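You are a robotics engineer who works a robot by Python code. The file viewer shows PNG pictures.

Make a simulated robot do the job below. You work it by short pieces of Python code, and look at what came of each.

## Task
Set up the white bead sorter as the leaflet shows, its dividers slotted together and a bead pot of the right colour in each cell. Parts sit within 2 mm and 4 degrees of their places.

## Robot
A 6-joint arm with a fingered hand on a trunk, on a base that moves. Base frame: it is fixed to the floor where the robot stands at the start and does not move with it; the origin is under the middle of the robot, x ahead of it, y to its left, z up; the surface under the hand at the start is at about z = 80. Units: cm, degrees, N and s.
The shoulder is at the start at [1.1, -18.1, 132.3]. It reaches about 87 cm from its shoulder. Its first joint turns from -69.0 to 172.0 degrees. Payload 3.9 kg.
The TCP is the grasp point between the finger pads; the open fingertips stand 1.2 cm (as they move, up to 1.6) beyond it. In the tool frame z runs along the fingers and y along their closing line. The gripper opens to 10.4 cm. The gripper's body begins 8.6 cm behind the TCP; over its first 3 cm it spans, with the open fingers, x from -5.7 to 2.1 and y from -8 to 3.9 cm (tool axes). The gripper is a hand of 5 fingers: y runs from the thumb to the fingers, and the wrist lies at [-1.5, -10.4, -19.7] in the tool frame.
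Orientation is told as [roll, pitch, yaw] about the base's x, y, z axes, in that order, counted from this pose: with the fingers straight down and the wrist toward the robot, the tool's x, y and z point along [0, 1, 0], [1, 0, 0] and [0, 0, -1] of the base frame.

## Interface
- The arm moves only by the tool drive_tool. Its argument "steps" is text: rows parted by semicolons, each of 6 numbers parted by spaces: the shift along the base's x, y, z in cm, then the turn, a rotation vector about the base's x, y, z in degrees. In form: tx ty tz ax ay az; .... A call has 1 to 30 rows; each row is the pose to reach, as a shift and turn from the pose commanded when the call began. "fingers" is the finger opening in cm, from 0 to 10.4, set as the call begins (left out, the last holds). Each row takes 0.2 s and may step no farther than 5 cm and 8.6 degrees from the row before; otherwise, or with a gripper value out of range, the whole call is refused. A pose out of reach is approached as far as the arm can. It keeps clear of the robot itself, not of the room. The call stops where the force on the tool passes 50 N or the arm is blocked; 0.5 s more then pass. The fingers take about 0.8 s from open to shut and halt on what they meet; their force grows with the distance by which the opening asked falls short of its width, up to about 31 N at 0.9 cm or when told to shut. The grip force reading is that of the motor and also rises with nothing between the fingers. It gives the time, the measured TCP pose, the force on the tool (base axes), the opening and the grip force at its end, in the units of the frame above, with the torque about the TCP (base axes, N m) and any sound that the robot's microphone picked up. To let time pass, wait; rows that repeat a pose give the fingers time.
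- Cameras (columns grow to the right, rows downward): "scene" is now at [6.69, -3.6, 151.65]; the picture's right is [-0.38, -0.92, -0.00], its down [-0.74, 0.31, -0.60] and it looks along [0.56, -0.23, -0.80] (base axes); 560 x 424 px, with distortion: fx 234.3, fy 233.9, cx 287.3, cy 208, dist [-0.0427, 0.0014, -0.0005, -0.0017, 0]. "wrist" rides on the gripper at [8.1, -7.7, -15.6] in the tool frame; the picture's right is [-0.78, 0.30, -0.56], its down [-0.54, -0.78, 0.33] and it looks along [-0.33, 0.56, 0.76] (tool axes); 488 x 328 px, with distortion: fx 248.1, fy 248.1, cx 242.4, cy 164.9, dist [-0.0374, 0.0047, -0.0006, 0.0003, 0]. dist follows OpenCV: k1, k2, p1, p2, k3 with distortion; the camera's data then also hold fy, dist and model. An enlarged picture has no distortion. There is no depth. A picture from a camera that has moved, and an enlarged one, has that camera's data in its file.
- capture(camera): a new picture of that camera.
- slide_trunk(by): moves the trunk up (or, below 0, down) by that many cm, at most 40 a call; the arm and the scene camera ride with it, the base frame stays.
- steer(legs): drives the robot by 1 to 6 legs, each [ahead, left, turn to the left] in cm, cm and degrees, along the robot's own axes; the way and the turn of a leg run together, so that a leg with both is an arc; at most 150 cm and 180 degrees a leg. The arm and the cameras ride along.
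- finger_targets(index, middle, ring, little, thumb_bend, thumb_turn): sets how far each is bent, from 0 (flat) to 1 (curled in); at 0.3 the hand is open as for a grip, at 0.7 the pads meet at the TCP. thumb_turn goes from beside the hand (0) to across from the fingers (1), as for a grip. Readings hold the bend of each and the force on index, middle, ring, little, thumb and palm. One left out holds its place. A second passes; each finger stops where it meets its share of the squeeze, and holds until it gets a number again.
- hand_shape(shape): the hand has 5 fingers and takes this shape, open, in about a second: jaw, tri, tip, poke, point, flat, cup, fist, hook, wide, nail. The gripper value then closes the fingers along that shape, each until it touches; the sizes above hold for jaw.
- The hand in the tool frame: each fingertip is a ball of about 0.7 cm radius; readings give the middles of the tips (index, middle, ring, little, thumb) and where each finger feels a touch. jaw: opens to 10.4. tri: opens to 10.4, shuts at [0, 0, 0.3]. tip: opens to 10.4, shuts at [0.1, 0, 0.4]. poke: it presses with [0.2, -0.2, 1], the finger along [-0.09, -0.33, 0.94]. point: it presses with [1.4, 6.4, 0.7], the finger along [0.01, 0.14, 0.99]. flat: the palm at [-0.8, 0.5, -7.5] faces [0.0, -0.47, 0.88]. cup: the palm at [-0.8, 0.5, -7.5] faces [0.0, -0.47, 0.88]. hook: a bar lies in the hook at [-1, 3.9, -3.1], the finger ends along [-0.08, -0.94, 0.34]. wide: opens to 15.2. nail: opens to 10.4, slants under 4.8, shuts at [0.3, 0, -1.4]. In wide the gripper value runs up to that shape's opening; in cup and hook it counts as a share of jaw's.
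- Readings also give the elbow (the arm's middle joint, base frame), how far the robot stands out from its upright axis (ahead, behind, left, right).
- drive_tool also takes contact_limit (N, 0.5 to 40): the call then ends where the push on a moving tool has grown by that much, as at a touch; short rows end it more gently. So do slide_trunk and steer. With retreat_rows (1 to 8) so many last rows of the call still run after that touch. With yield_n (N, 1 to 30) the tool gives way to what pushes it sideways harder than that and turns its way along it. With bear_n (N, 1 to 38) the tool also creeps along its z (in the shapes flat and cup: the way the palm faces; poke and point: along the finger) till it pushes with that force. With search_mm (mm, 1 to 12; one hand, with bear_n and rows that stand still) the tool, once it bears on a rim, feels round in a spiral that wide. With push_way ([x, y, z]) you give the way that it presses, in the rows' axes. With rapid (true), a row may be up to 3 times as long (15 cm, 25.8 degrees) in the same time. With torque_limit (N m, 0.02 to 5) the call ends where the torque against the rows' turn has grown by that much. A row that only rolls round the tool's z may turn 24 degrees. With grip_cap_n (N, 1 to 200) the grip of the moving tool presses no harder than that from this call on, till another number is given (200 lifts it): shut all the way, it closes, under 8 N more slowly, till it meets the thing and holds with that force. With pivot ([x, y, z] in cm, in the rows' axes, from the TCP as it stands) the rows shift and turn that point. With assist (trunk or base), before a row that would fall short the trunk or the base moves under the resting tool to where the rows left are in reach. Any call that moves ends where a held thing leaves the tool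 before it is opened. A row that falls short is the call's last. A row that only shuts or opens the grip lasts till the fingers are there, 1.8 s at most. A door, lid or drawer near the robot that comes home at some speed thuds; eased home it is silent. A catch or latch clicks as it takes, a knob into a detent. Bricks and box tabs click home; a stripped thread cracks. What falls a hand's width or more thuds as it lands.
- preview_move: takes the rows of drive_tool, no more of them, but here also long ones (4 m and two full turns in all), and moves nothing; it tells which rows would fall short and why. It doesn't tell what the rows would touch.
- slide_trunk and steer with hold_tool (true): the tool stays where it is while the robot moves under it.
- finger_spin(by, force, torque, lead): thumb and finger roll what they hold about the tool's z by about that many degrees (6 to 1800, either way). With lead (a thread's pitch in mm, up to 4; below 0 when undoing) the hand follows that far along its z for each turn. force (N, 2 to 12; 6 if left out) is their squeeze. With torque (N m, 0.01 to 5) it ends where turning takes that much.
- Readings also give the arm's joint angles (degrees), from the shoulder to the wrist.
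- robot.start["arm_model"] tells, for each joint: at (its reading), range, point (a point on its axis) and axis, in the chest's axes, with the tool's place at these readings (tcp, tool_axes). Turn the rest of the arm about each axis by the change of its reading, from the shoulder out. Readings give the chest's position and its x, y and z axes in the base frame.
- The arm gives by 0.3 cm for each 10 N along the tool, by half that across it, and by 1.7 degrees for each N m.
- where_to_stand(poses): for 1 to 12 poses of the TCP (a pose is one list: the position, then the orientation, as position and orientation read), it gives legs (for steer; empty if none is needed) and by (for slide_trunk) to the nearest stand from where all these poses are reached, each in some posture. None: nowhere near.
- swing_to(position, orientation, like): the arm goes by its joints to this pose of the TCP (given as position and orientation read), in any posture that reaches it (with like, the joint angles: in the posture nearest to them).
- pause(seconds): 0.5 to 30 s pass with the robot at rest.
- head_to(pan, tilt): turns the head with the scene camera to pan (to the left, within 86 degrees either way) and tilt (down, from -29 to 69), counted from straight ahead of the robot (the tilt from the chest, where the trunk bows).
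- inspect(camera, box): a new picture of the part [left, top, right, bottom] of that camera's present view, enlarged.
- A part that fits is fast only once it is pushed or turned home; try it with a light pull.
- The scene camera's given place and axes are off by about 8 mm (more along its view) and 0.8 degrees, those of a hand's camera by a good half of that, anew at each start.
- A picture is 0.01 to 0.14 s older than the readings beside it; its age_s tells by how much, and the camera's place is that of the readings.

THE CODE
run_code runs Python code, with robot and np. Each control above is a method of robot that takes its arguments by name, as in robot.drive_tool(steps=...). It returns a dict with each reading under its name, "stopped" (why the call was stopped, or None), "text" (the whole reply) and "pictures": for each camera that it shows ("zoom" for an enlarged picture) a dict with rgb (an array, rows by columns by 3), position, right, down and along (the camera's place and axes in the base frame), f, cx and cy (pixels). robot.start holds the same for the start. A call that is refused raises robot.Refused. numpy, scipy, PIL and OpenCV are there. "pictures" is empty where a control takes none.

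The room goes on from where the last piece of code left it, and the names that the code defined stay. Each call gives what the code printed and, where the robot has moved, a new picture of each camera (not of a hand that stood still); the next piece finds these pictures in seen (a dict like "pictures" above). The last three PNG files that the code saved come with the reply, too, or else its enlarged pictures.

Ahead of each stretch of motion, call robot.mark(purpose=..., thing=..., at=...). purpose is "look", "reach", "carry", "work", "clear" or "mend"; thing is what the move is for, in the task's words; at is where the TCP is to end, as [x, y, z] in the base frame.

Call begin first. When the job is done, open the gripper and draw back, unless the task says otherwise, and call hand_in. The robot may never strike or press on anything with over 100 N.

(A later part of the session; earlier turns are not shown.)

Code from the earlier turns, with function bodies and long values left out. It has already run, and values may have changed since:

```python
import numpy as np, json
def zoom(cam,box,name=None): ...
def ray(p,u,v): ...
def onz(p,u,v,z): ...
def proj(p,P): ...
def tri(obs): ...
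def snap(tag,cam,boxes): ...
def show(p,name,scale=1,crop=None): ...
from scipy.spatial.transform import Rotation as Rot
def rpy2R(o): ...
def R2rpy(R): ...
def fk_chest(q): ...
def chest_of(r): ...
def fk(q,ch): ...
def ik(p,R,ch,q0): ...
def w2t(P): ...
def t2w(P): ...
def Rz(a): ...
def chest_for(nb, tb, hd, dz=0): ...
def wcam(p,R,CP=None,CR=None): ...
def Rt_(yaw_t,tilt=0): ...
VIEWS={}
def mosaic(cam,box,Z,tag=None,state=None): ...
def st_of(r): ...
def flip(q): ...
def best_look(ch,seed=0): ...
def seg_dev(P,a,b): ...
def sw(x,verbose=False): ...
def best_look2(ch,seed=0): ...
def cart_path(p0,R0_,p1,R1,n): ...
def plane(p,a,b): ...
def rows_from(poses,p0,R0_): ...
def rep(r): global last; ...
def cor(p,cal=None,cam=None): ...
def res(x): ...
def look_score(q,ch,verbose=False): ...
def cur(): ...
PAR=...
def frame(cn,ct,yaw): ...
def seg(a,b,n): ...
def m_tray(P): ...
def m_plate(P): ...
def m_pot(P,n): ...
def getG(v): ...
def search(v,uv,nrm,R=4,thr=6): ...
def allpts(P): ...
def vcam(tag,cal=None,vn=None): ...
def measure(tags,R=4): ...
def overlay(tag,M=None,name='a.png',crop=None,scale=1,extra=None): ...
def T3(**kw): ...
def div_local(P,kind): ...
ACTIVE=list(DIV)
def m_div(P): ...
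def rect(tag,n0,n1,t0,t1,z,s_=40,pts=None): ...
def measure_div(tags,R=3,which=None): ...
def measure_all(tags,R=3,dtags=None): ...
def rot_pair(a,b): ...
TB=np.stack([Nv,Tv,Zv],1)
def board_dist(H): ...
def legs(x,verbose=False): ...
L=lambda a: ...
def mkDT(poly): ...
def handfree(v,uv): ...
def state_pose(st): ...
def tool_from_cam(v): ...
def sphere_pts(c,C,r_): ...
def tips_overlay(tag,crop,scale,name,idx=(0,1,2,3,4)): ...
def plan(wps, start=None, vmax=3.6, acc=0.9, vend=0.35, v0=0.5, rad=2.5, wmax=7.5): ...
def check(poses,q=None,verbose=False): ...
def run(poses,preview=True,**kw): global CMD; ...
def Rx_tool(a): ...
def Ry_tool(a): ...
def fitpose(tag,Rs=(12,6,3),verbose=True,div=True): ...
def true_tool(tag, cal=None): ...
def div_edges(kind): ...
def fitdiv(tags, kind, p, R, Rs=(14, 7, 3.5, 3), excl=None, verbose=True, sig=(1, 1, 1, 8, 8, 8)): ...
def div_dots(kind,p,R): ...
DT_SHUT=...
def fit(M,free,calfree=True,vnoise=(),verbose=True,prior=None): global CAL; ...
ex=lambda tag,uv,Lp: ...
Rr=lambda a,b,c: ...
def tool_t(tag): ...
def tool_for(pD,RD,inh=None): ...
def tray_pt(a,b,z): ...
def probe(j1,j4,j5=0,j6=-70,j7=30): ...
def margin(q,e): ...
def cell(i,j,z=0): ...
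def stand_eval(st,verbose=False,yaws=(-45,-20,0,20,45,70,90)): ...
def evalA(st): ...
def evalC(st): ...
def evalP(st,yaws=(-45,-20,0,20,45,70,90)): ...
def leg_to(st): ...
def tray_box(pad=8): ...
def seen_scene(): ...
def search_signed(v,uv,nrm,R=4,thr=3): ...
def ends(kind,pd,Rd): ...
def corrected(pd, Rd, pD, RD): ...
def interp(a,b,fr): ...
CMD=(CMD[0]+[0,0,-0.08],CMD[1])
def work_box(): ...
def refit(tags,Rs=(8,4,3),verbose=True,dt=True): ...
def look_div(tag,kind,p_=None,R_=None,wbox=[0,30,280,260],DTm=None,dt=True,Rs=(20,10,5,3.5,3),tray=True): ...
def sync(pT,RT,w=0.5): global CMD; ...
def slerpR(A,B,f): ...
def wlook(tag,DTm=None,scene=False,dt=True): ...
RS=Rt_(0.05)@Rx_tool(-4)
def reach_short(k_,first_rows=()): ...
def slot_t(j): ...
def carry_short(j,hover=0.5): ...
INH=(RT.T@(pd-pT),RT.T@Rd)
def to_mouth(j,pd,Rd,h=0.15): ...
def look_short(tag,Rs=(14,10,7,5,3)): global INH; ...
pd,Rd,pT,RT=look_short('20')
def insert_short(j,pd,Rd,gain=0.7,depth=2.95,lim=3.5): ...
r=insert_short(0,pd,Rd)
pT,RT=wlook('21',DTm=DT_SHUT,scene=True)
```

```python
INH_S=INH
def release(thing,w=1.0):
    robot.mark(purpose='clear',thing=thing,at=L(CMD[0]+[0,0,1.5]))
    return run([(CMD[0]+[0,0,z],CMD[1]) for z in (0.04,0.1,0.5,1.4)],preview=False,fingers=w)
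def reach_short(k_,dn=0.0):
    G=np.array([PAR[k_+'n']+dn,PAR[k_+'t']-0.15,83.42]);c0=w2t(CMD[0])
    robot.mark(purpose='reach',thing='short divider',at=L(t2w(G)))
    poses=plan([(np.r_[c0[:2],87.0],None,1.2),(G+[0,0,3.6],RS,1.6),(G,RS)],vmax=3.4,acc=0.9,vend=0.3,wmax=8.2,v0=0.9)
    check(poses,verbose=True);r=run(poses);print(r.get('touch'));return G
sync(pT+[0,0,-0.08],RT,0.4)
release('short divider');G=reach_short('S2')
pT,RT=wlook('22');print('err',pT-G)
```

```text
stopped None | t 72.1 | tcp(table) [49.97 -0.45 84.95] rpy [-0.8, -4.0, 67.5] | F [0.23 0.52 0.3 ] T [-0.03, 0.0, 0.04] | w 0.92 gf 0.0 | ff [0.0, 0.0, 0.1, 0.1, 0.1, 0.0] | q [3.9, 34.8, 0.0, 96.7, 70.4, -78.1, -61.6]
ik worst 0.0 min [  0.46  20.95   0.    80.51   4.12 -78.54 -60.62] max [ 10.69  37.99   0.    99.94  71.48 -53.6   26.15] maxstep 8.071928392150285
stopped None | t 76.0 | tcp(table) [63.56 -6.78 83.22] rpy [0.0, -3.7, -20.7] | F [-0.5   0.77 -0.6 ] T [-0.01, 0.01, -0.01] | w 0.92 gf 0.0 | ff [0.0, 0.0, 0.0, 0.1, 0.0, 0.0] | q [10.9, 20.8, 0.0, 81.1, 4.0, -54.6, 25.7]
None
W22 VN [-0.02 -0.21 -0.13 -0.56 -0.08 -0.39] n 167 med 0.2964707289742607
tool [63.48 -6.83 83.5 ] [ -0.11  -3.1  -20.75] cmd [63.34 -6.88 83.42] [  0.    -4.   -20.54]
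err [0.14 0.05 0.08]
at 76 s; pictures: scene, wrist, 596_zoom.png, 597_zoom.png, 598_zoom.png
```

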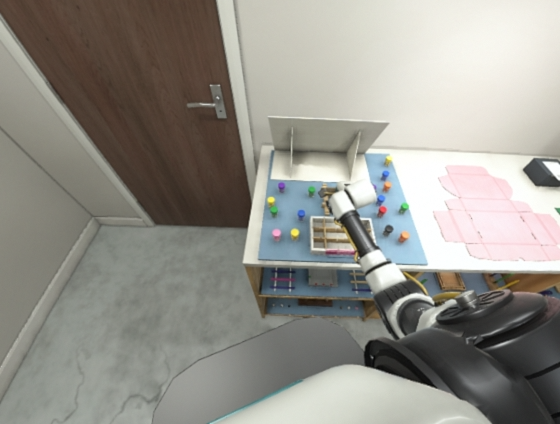

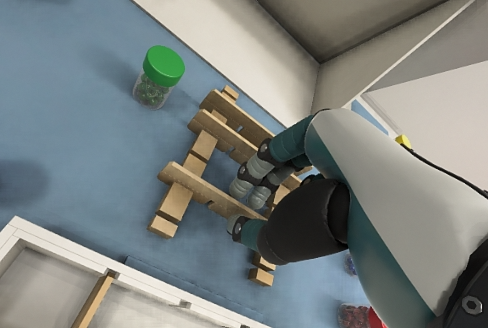

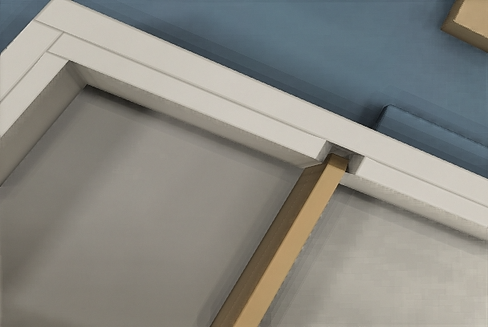

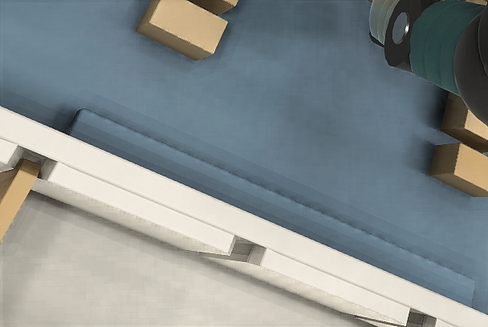

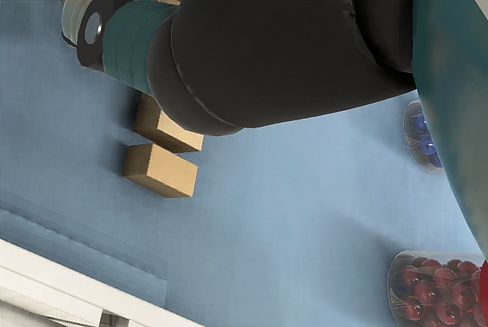

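```python
def grip_short(dn=0):
    r=run([(CMD[0]+t2w([dn,0,0]),CMD[1])],preview=False,fingers=0,grip_cap_n=12)
    if max(r['finger forces'])<4: r=robot.drive_tool(steps='0 0 0 0 0 0');rep(r)
    print(r['fingertips'],r.get('touch'));return r
r=grip_short(-0.1)
assert r['finger forces'][0]>2 and r['finger forces'][1]>2
INH=(np.array([-0.05,0,-0.52]),INH_S[1])
r=carry_short(1,hover=0.4);print(r.get('touch'))
ACTIVE[:]=['S3','S4']
pd,Rd,pT,RT=look_short('23',Rs=(20,14,10,7,5,3))
```

```text
stopped None | t 77.3 | tcp(table) [63.42 -6.82 83.33] rpy [0.0, -3.7, -20.7] | F [ 0.16 -0.15 -0.1 ] T [0.01, -0.02, 0.01] | w 0.02 gf 12.0 | ff [5.6, 5.7, 0.0, 0.0, 11.1, 0.0] | q [10.6, 20.8, 0.0, 81.4, 3.8, -54.6, 25.8]
[[0.91, 0.6, 0.39], [-0.86, 0.61, 0.38], [-2.52, -0.68, -6.15], [-3.69, -0.85, -6.72], [0.04, -0.68, 0.28]] [[0.97, 0.01, 0.45], [-0.9, 0.16, 0.23], None, None, [0.01, -0.25, 0.28]]
18 [81.8 83.1 85.1 85.9 86.  86.  86.  86.  86.  86.  86.  86.  86.  86.  86.  85.8 85.2 84.7]
ik worst 0.0 min [ -1.67  21.66   0.    82.64   4.7  -75.69 -62.82] max [ 10.09  46.23   0.   100.64  80.91 -55.14  26.5 ] maxstep 8.87876909015306
stopped None | t 81.3 | tcp(table) [50.01 -4.54 86.91] rpy [-0.2, -4.0, 67.4] | F [ 0.33 -0.3  -1.  ] T [0.02, 0.0, 0.0] | w 0.02 gf 11.4 | ff [5.4, 5.4, 0.0, 0.0, 10.9, 0.0] | q [0.9, 44.2, 0.0, 97.5, 79.8, -74.9, -62.0]
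[[0.9, 0.09, 0.42], [-0.84, 0.16, 0.26], None, None, [0.0, -0.16, 0.3]]
tray 50.1 -6.69 -0.25 {'W23': array([-0.1 ,  0.02, -0.07, -0.01,  0.01, -0.02]), 'S23': array([0.02, 0.05, 0.01, 0.03, 0.01, 0.01])}
tool [49.98 -4.68 86.96] [-0.35 -4.   67.38]
div [49.87 -4.66 87.48] rot(n,t,z) [-0.63  0.6  88.23] sd [0.01 0.01 0.02 0.23 0.14 0.1 ] n 89 med 0.21
 bottom end 1 tray coords [-6.44  2.15  0.41]
 bottom end -1 tray coords [5.96 1.82 0.41]
inh [ 0.11  0.05 -0.51] roll,tilt,yaw [-0.02  0.78 -1.52]
at 81 s; pictures: scene, wrist, b.png, a.png
```

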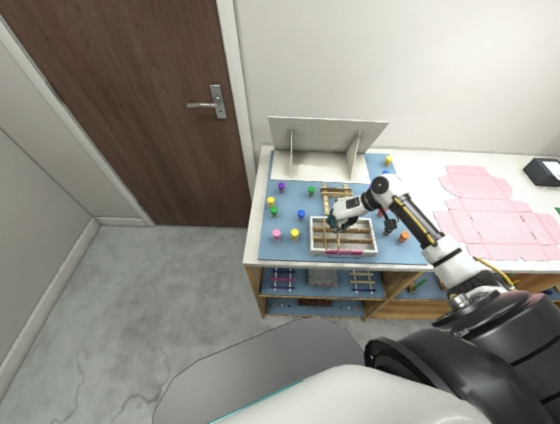

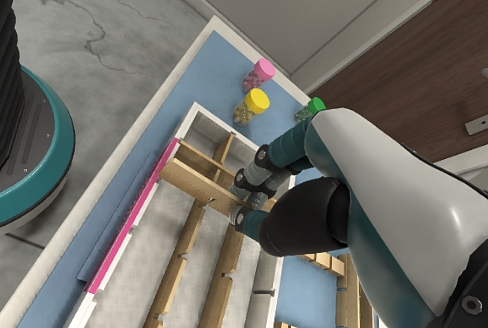

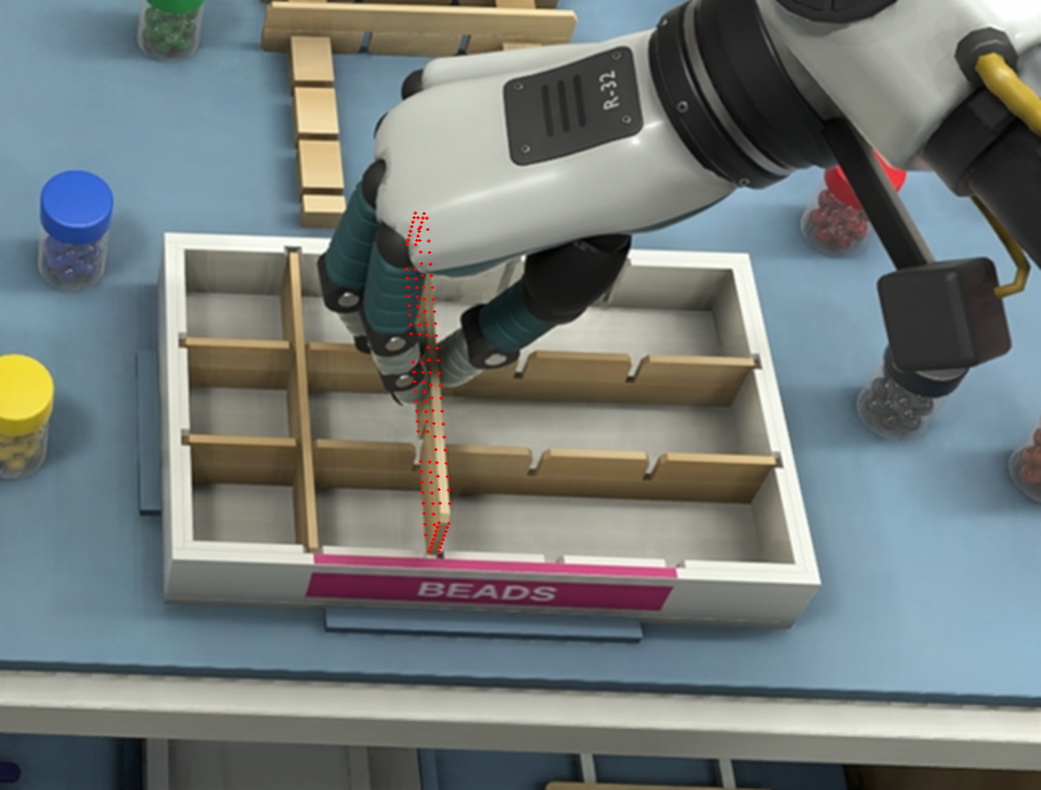

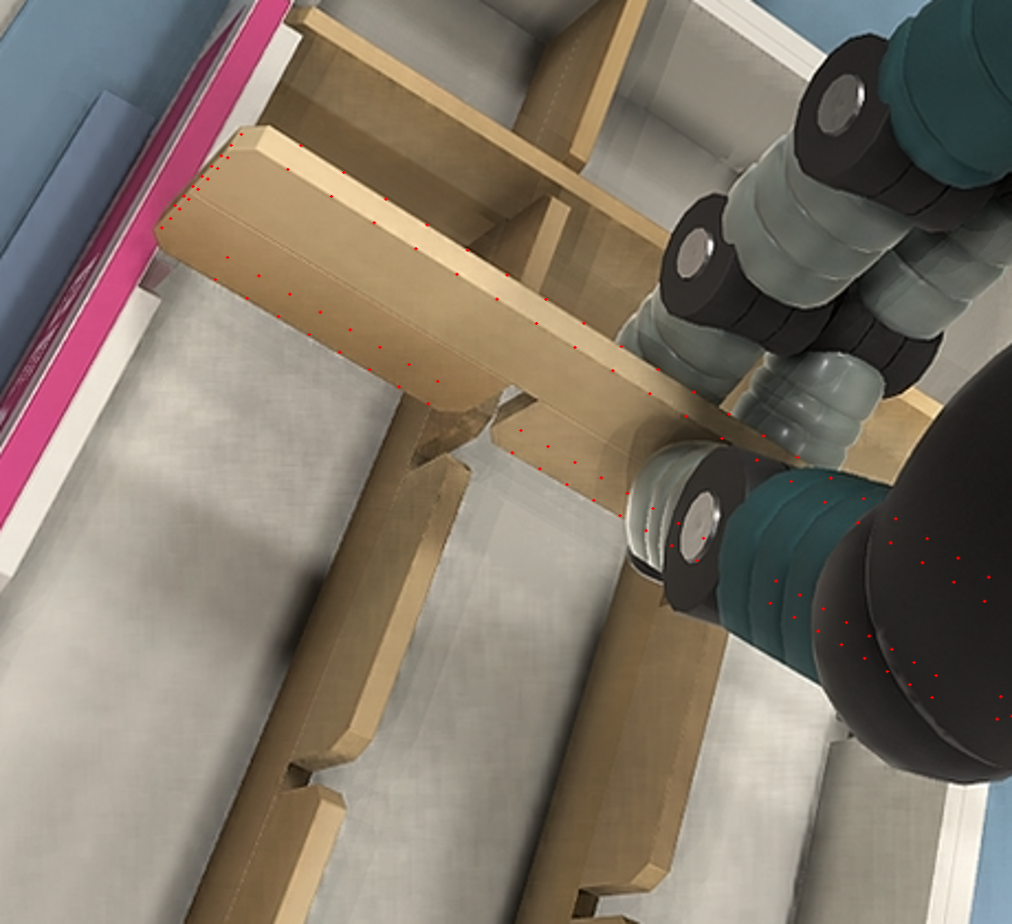

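```python
def to_mouth(j,pd,Rd,h=0.15,g=0.8):
    pD=tray_pt(0,slot_t(j),84.35+2.71+h);pD[:2]=pd[:2]+g*(pD[:2]-pd[:2])
    tgt=corrected(pd,Rd,pD,Rz(90+PAR['tyaw']));print('corr',w2t(tgt[0])-w2t(CMD[0]))
    return run(interp(CMD,tgt,[.4,.8,1]),preview=False)
def end_err(j,pd,Rd):
    e=[]
    for sg in(1,-1):
        X=Rz(-PAR['tyaw'])@(pd+Rd@[0,sg*PAR['Sh'],-PAR['dH']]-[PAR['tn'],PAR['tt'],0]);e+=[X[0]+sg*PAR['Sh'],X[1]-slot_t(j)]
    return np.abs(e).max()
r=to_mouth(1,pd,Rd)
pd,Rd,pT,RT=look_short('24');e=end_err(1,pd,Rd);print('end err',e)
if e<0.17:
    r=insert_short(1,pd,Rd)
    pT,RT=wlook('25',DTm=DT_SHUT,scene=True);print('top z',(pT+RT@INH[0]))
    show(VIEWS['W25'],'a.png',2.2,crop=(440,440,900,860));show(VIEWS['S25'],'b.png',2,crop=(280,180,780,520))
```

```text
corr [ 0.19 -0.01 -0.27]
stopped None | t 82.3 | tcp(table) [50.26 -4.62 86.72] rpy [-0.8, -4.7, 68.7] | F [-0.62 -0.34 -0.6 ] T [-0.02, -0.03, -0.01] | w 0.02 gf 12.0 | ff [5.4, 5.6, 0.0, 0.1, 10.9, 0.0] | q [1.8, 43.7, 0.0, 95.9, 80.4, -75.6, -64.4]
tray 50.1 -6.69 -0.23 {'W24': array([-0.08, -0.03, -0.19, -0.02,  0.06, -0.04]), 'S24': array([0.03, 0.03, 0.02, 0.02, 0.  , 0.01])}
tool [50.27 -4.68 86.73] [-0.76 -4.57 68.62]
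div [50.16 -4.67 87.23] rot(n,t,z) [-0.35 -0.1  89.46] sd [0.01 0.01 0.02 0.24 0.14 0.11] n 86 med 0.17
 bottom end 1 tray coords [-6.14  2.05  0.13]
 bottom end -1 tray coords [6.26 1.98 0.2 ]
inh [ 0.11  0.05 -0.5 ] roll,tilt,yaw [-0.29  0.16 -0.31]
end err 0.05704446642069261
corr [-0.03 -0.02 -0.  ]
stopped stopped in row 11: the force on the tool changed by as much as was asked; the commanded pose now lies on the row's line, as far along as the tool got | t 85.3 | tcp(table) [50.22 -4.68 83.68] rpy [-0.3, -4.6, 69.1] | F [ 1.32 -0.68  1.1 ] T [0.0, 0.02, -0.01] | w 0.02 gf 12.0 | ff [5.5, 5.5, 0.1, 0.0, 11.2, 0.1] | q [3.3, 40.0, 0.0, 90.5, 78.1, -76.6, -69.1]
[[0.87, 0.06, 0.37], [-0.79, 0.05, 0.34], None, None, [0.02, -0.21, 0.4]]
tray 50.1 -6.7 -0.21 {'W25': array([-0.03, -0.  , -0.09, -0.04,  0.09, -0.05]), 'S25': array([ 0.03,  0.02, -0.02,  0.01,  0.01,  0.  ])}
tool [50.19 -4.74 83.83] [-0.28 -4.64 69.07] cmd [50.22 -4.68 83.68] [-0.35 -4.73 69.14]
top z [50.08 -4.73 84.33]
at 85 s; pictures: scene, wrist, a.png, b.png
```

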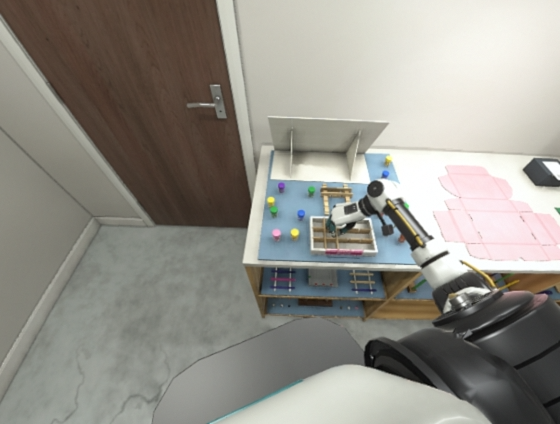

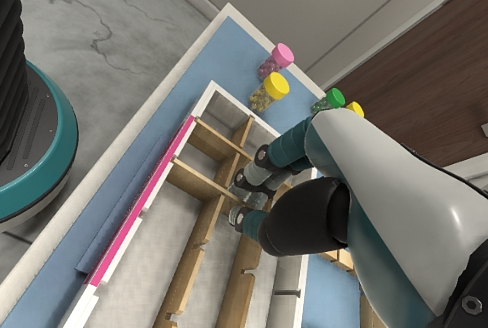

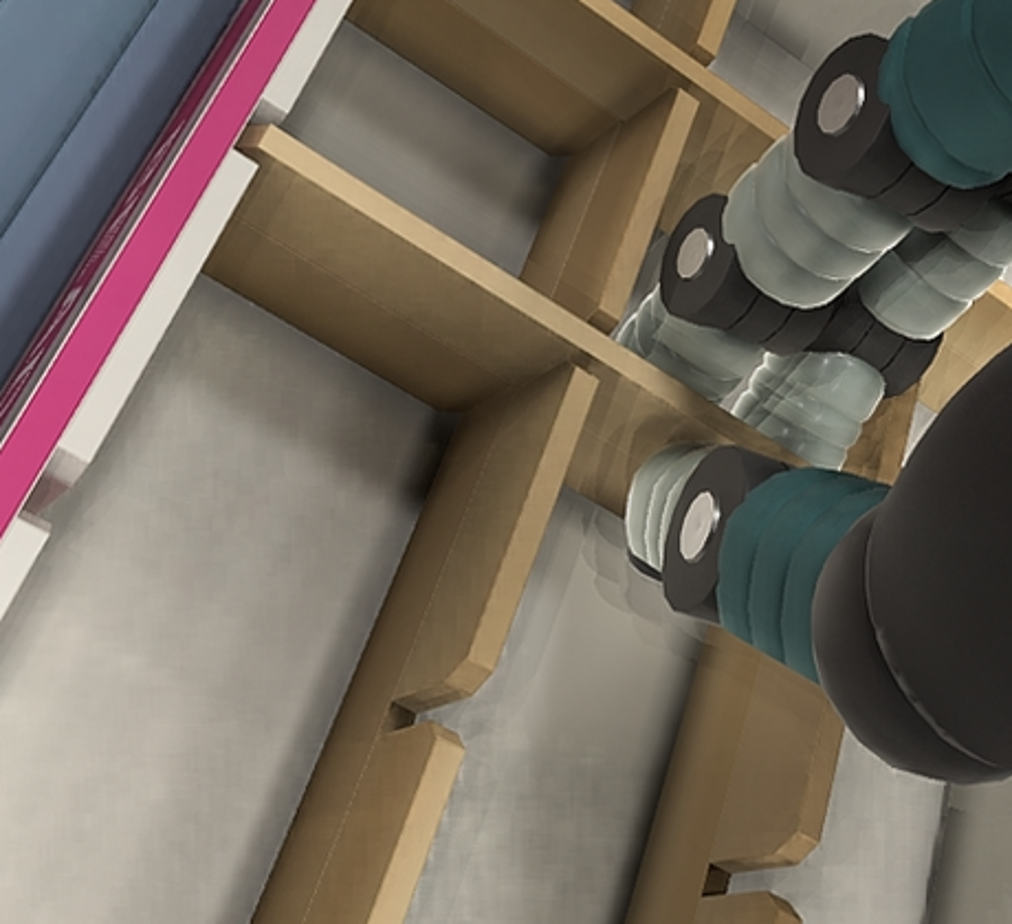

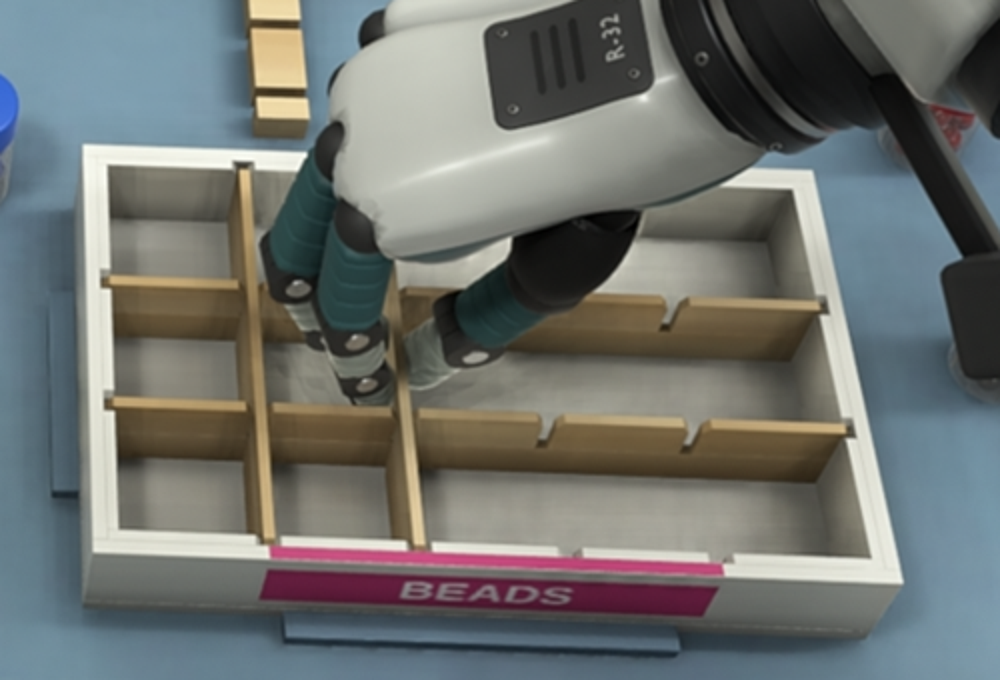

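```python
INH_S=(np.array([0.05,0.03,-0.51]),slerpR(INH_S[1],INH[1],0.6))
sync(pT+[0,0,-0.08],RT,0.4)
release('short divider',0.9);G=reach_short('S3',-0.15)
pT,RT=wlook('26');print('err',pT-G);overlay('W26',name='a.png')
```

```text
stopped None | t 87.3 | tcp(table) [50.3  -4.57 85.2 ] rpy [-0.3, -4.6, 69.1] | F [-0.29  0.21  0.2 ] T [-0.04, -0.01, 0.01] | w 0.88 gf 0.2 | ff [0.1, 0.0, 0.0, 0.0, 0.0, 0.0] | q [2.9, 41.5, 0.0, 92.9, 79.1, -76.7, -66.9]
ik worst 0.0 min [  1.99  20.39   0.    65.69   5.56 -76.45 -66.46] max [ 21.64  44.15   0.    94.58  81.09 -49.35  21.24] maxstep 8.172394176911308
stopped None | t 91.2 | tcp(table) [68.61 -6.82 83.8 ] rpy [0.0, -4.1, -20.7] | F [0.14 0.48 2.7 ] T [-0.06, -0.08, 0.03] | w 0.89 gf 0.1 | ff [0.0, 2.8, 0.0, 0.1, 0.0, 0.0] | q [21.6, 20.1, 0.0, 66.9, 4.6, -50.5, 21.2]
[None, [-0.77, 2.64, 0.22], None, None, None]
W26 VN [-0.05  0.   -0.04  0.03 -0.21 -0.02] n 101 med 0.17301361994770104
tool [68.65 -6.7  83.68] [  0.08  -3.95 -20.61] cmd [68.56 -6.87 83.42] [  0.    -4.   -20.54]
err [0.09 0.18 0.26]
at 91 s; pictures: scene, wrist, a.png
```

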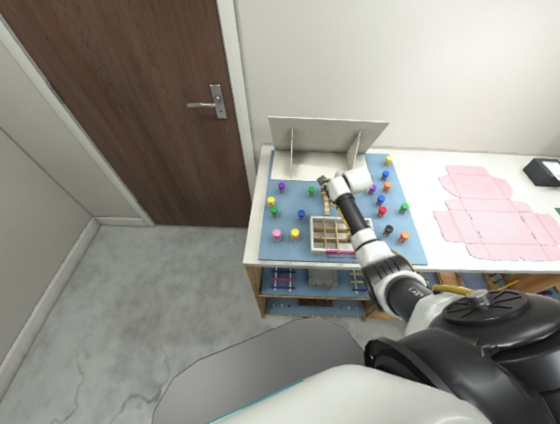

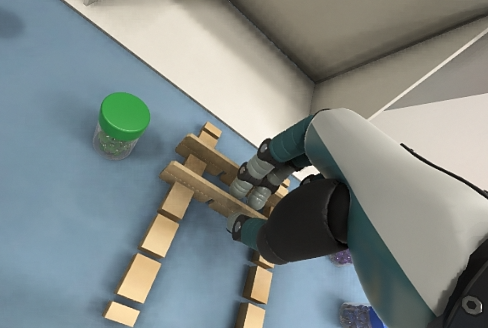

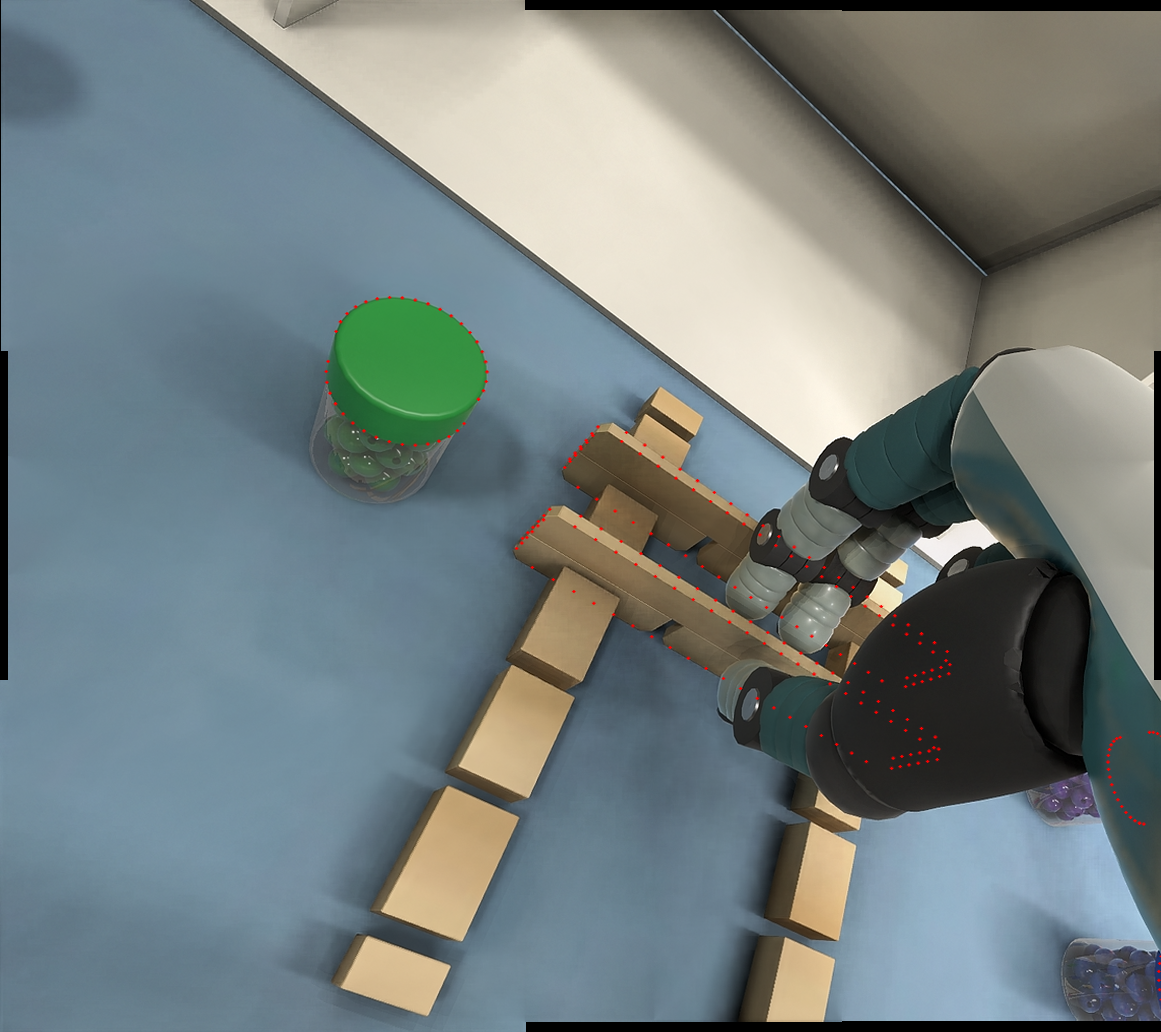

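```python
r=grip_short(0.03)
assert r['finger forces'][0]>2 and r['finger forces'][1]>2
INH=(np.array([0.0,0.03,-0.42]),INH_S[1])
r=carry_short(2,hover=0.45);print(r.get('touch'))
ACTIVE[:]=['S4']
pd,Rd,pT,RT=look_short('27',Rs=(20,14,10,7,5,3));print(end_err(2,pd,Rd))
```

```text
stopped None | t 93.1 | tcp(table) [68.69 -6.82 83.55] rpy [-0.1, -3.8, -20.7] | F [0.21 0.29 1.2 ] T [0.03, -0.03, 0.01] | w 0.0 gf 12.4 | ff [5.8, 5.1, 0.1, 0.1, 10.2, 0.0] | q [21.6, 20.0, 0.0, 66.8, 4.7, -50.5, 21.1]
[[0.81, 0.63, 0.42], [-0.99, 0.68, 0.4], [-2.52, -0.6, -6.35], [-3.55, -0.77, -6.89], [0.05, -0.54, 0.37]] [[0.83, 0.19, 0.38], [-0.99, 0.2, 0.4], None, None, [-0.07, -0.18, 0.36]]
19 [81.7 82.9 84.8 85.8 85.9 85.9 85.9 85.9 86.  86.  86.  86.  86.  86.1 86.1 86.1 85.8 85.2 84.8]
ik worst 0.0 min [ -1.58  20.7    0.    67.22   5.83 -73.05 -68.92] max [ 21.37  52.14   0.    94.44  89.51 -50.58  21.15] maxstep 8.562805908541293
stopped None | t 98.0 | tcp(table) [50.28 -8.69 87.19] rpy [-0.8, -4.4, 68.0] | F [ 0.46 -0.36  0.2 ] T [0.01, -0.01, 0.04] | w 0.0 gf 11.7 | ff [5.8, 4.9, 0.0, 0.0, 10.7, 0.0] | q [-1.6, 51.2, 0.0, 94.4, 88.3, -71.9, -67.5]
[[0.82, 0.16, 0.39], [-0.96, 0.17, 0.42], None, None, [-0.04, -0.14, 0.32]]
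tray 50.1 -6.7 -0.21 {'W27': array([-0.09, -0.05, -0.12,  0.04,  0.13, -0.04]), 'S27': array([0.02, 0.  , 0.  , 0.  , 0.01, 0.  ])}
tool [50.17 -8.73 87.22] [-0.68 -4.34 68.05]
div [50.23 -8.7  87.56] rot(n,t,z) [-0.72 -1.26 89.02] sd [0.01 0.01 0.02 0.27 0.15 0.14] n 78 med 0.27
 bottom end 1 tray coords [-6.   -1.9   0.36]
 bottom end -1 tray coords [ 6.4  -2.07  0.64]
inh [-0.07  0.06 -0.34] roll,tilt,yaw [-1.27 -0.35 -0.76]
0.20340271402979937
at 98 s; pictures: scene, wrist, b.png, a.png
```

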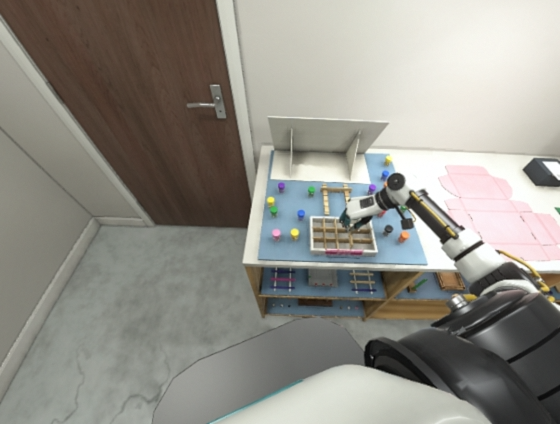

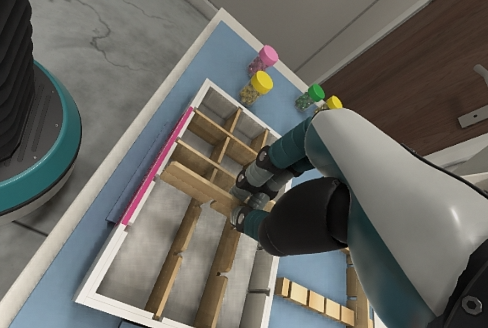

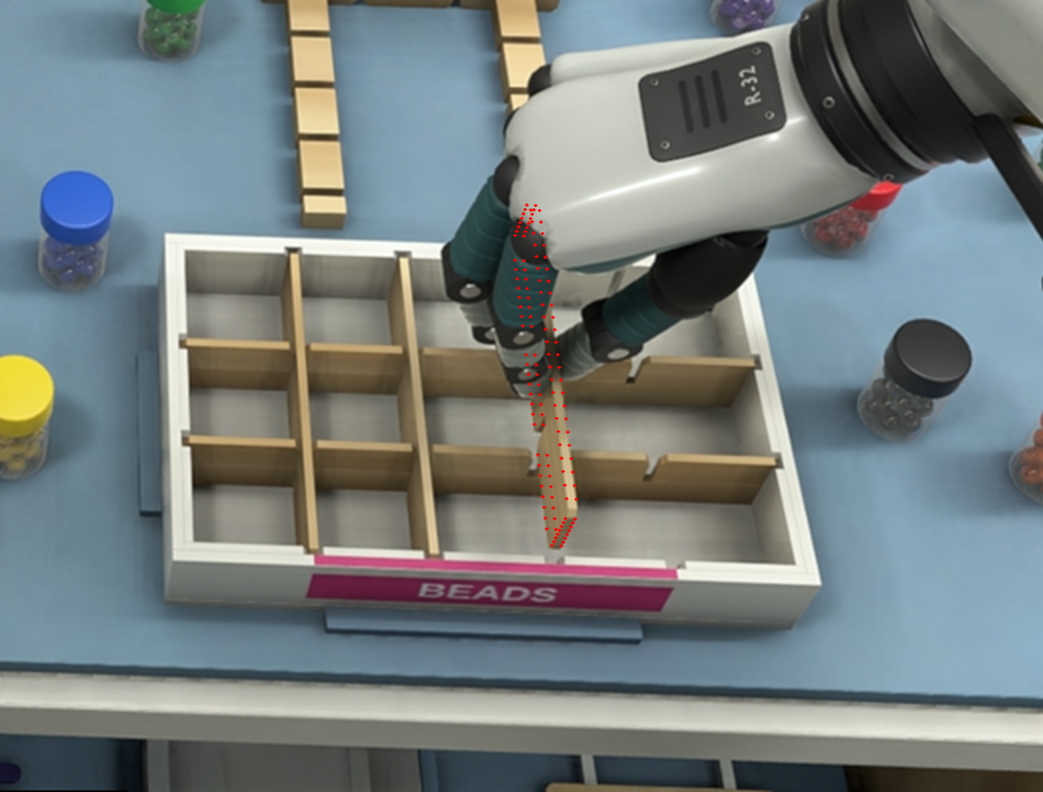

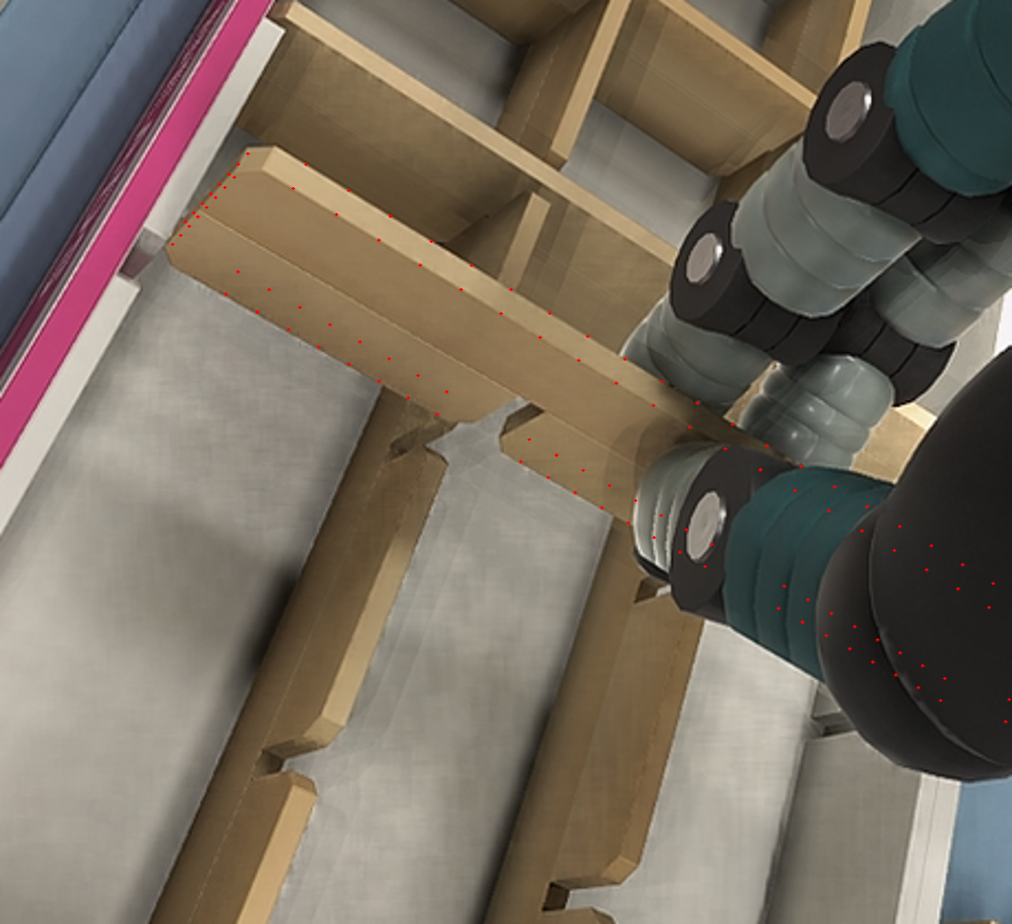

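```python
def finish_short(j,tagA,tagB):
    global pd,Rd,pT,RT
    r=to_mouth(j,pd,Rd)
    pd,Rd,pT,RT=look_short(tagA);e=end_err(j,pd,Rd);print('end err',e)
    if e<0.18:
        r=insert_short(j,pd,Rd)
        pT,RT=wlook(tagB,DTm=DT_SHUT,scene=True);print('top z',(pT+RT@INH[0]))
        show(VIEWS['W'+tagB],'a.png',2.2,crop=(440,440,900,860));show(VIEWS['S'+tagB],'b.png',2,crop=(280,180,780,520))
finish_short(2,'28','29')
```

```text
corr [-0.12 -0.   -0.35]
stopped None | t 98.9 | tcp(table) [50.15 -8.51 86.87] rpy [0.7, -4.2, 68.8] | F [-0.27  0.43  0.3 ] T [0.03, -0.02, 0.0] | w 0.0 gf 11.7 | ff [5.8, 4.8, 0.0, 0.1, 10.7, 0.0] | q [-0.1, 49.8, 0.0, 92.9, 87.6, -74.7, -68.0]
tray 50.1 -6.69 -0.21 {'W28': array([-0.11,  0.08, -0.12,  0.02,  0.12, -0.16]), 'S28': array([0.04, 0.02, 0.02, 0.01, 0.  , 0.01])}
tool [49.99 -8.59 86.85] [ 0.65 -4.15 68.85]
div [50.07 -8.55 87.2 ] rot(n,t,z) [ 0.23 -0.1  90.09] sd [0.01 0.01 0.02 0.28 0.15 0.15] n 77 med 0.19
 bottom end 1 tray coords [-6.23 -1.89  0.15]
 bottom end -1 tray coords [ 6.17 -1.82  0.13]
inh [-0.07  0.06 -0.35] roll,tilt,yaw [ 0.08 -0.21  0.3 ]
end err 0.17376895394350345
corr [ 0.02 -0.09  0.  ]
stopped stopped in row 11: the force on the tool changed by as much as was asked; the commanded pose now lies on the row's line, as far along as the tool got | t 101.9 | tcp(table) [50.06 -8.62 83.89] rpy [0.8, -3.7, 68.8] | F [ 1.57 -1.33  0.5 ] T [0.0, 0.0, 0.01] | w 0.0 gf 12.1 | ff [5.9, 4.8, 0.0, 0.0, 11.2, 0.0] | q [1.3, 45.6, 0.0, 88.4, 84.0, -75.6, -71.6]
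[[0.8, 0.02, 0.42], [-0.89, 0.07, 0.45], None, None, [-0.01, -0.15, 0.3]]
tray 50.1 -6.69 -0.19 {'W29': array([-0.17,  0.02, -0.14, -0.05,  0.03, -0.06]), 'S29': array([ 0.05,  0.  , -0.02,  0.01, -0.01,  0.  ])}
tool [49.99 -8.7  84.  ] [ 0.82 -3.78 68.8 ] cmd [50.06 -8.62 83.89] [ 0.69 -3.86 68.82]
top z [50.06 -8.66 84.36]
at 102 s; pictures: scene, wrist, a.png, b.png
```

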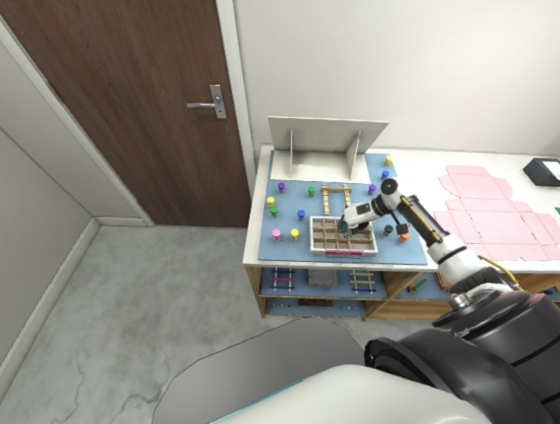

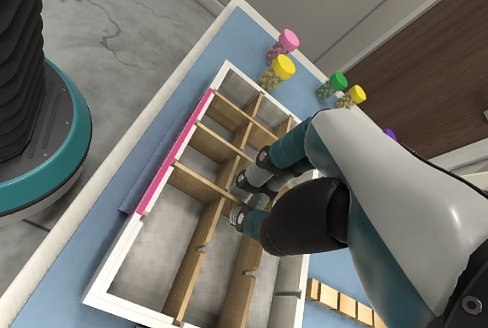

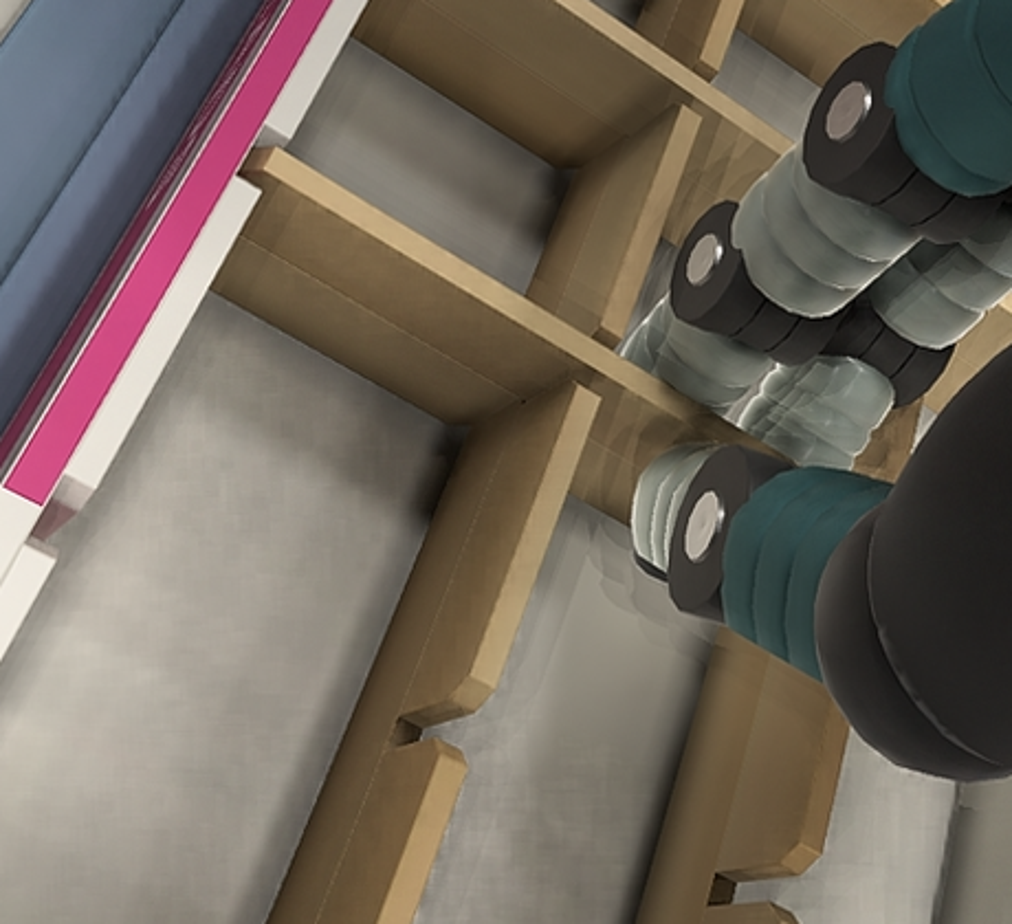

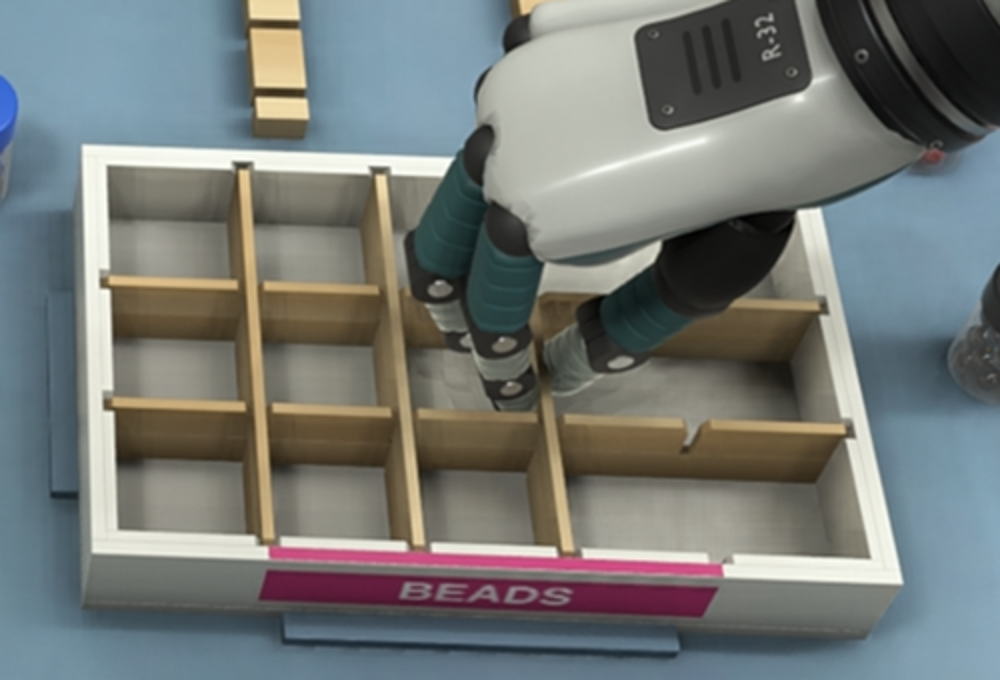

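```python
INH_S=(np.array([0.0,0.05,-0.45]),slerpR(INH_S[1],INH[1],0.5))
sync(pT+[0,0,-0.08],RT,0.4)
release('short divider',1.1);G=reach_short('S4',-0.08)
pT,RT=wlook('30');print('err',pT-G);overlay('W30',name='a.png',scale=0.7)
```

```text
stopped None | t 103.8 | tcp(table) [49.95 -8.57 85.31] rpy [0.8, -3.7, 68.8] | F [ 0.92 -0.19  0.7 ] T [-0.02, -0.02, -0.02] | w 1.01 gf 0.2 | ff [0.1, 0.0, 0.0, 0.0, 0.0, 0.0] | q [0.7, 47.4, 0.0, 90.6, 85.3, -75.4, -69.7]
ik worst 0.0 min [  0.64  19.79   0.    55.77   5.79 -75.32 -69.15] max [ 28.4   49.42   0.    91.64  87.03 -45.97  18.48] maxstep 8.727397321144128
stopped None | t 107.7 | tcp(table) [71.42 -6.89 83.6 ] rpy [-0.2, -4.0, -20.7] | F [0.78 0.19 0.2 ] T [0.01, -0.01, -0.01] | w 1.01 gf 0.2 | ff [0.1, 0.1, 0.0, 0.0, 0.0, 0.0] | q [28.1, 19.7, 0.0, 57.0, 5.1, -46.8, 18.3]
None
W30 VN [-0.01 -0.04 -0.02 -0.   -0.09  0.02] n 76 med 0.12350031820810314
tool [71.33 -6.9  83.47] [  0.05  -3.9  -20.54] cmd [71.32 -6.87 83.42] [  0.    -4.   -20.54]
err [ 0.01 -0.02  0.05]
at 108 s; pictures: scene, wrist, a.png
```

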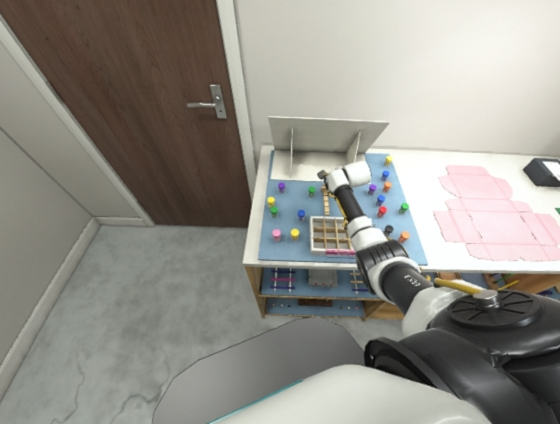

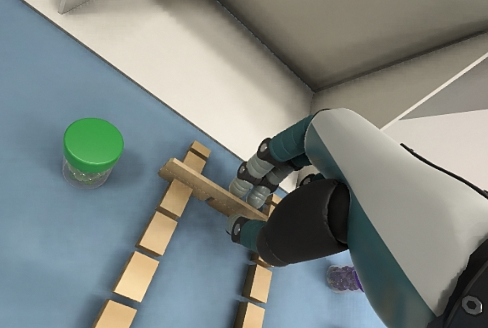

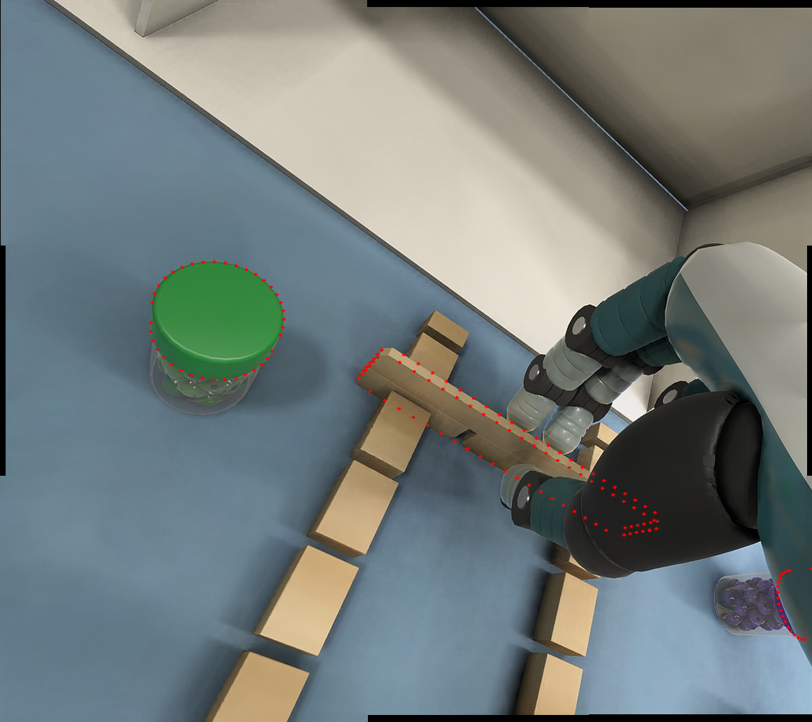

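```python
r=grip_short(0.02)
assert r['finger forces'][0]>2 and r['finger forces'][1]>2
INH=(np.array([0.12,0.05,-0.45]),INH_S[1])
r=carry_short(3,hover=0.45);print(r.get('touch'))
ACTIVE[:]=[]
pd,Rd,pT,RT=look_short('31',Rs=(20,14,10,7,5,3));print(end_err(3,pd,Rd))
```

```text
stopped None | t 109.4 | tcp(table) [71.46 -6.87 83.62] rpy [-0.1, -4.2, -20.6] | F [ 4.15  0.6  -1.1 ] T [0.01, -0.1, -0.01] | w 0.03 gf 12.1 | ff [7.7, 6.0, 0.0, 0.0, 10.0, 0.0] | q [27.9, 19.7, 0.0, 57.3, 5.1, -46.8, 18.4]
[[0.91, 0.54, 0.52], [-0.86, 0.46, 0.42], [-2.57, -0.73, -6.26], [-3.6, -0.72, -6.84], [-0.03, -0.78, 0.3]] [[1.02, 0.0, 0.53], [-0.86, 0.02, 0.43], None, None, [-0.08, -0.27, 0.27]]
19 [81.8 83.  84.8 85.9 86.  86.  86.  86.  86.  86.  86.  86.1 86.1 86.1 86.1 86.1 85.8 85.2 84.8]
ik worst 0.0 min [ -2.83  20.09   0.    57.38   6.06 -72.75 -74.48] max [ 28.17  56.59   0.    89.66  95.89 -47.27  18.34] maxstep 9.192270115159815
stopped None | t 114.2 | tcp(table) [ 50.19 -12.84  87.15] rpy [0.1, -4.3, 68.5] | F [-0.21 -0.29 -1.  ] T [0.02, 0.01, 0.0] | w 0.03 gf 11.7 | ff [5.8, 5.5, 0.0, 0.0, 11.3, 0.0] | q [-3.4, 56.7, 0.0, 89.6, 95.9, -71.2, -73.6]
[[0.81, -0.04, 0.47], [-0.86, -0.02, 0.4], None, None, [-0.09, -0.29, 0.25]]
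tray 50.11 -6.69 -0.17 {'W31': array([-0.11,  0.01, -0.18, -0.11,  0.01,  0.02]), 'S31': array([ 0.03,  0.05,  0.02,  0.03,  0.01, -0.  ])}
tool [ 50.15 -12.87  87.23] [ 0.07 -4.32 68.38]
div [ 50.14 -12.97  87.6 ] rot(n,t,z) [-0.14  0.1  89.15] sd [0.01 0.01 0.02 0.28 0.14 0.15] n 78 med 0.28
 bottom end 1 tray coords [-6.15 -6.21  0.53]
 bottom end -1 tray coords [ 6.25 -6.36  0.53]
inh [ 0.   -0.07 -0.37] roll,tilt,yaw [-0.03  0.15 -0.68]
0.37076326215468836
at 114 s; pictures: scene, wrist, b.png, a.png
```

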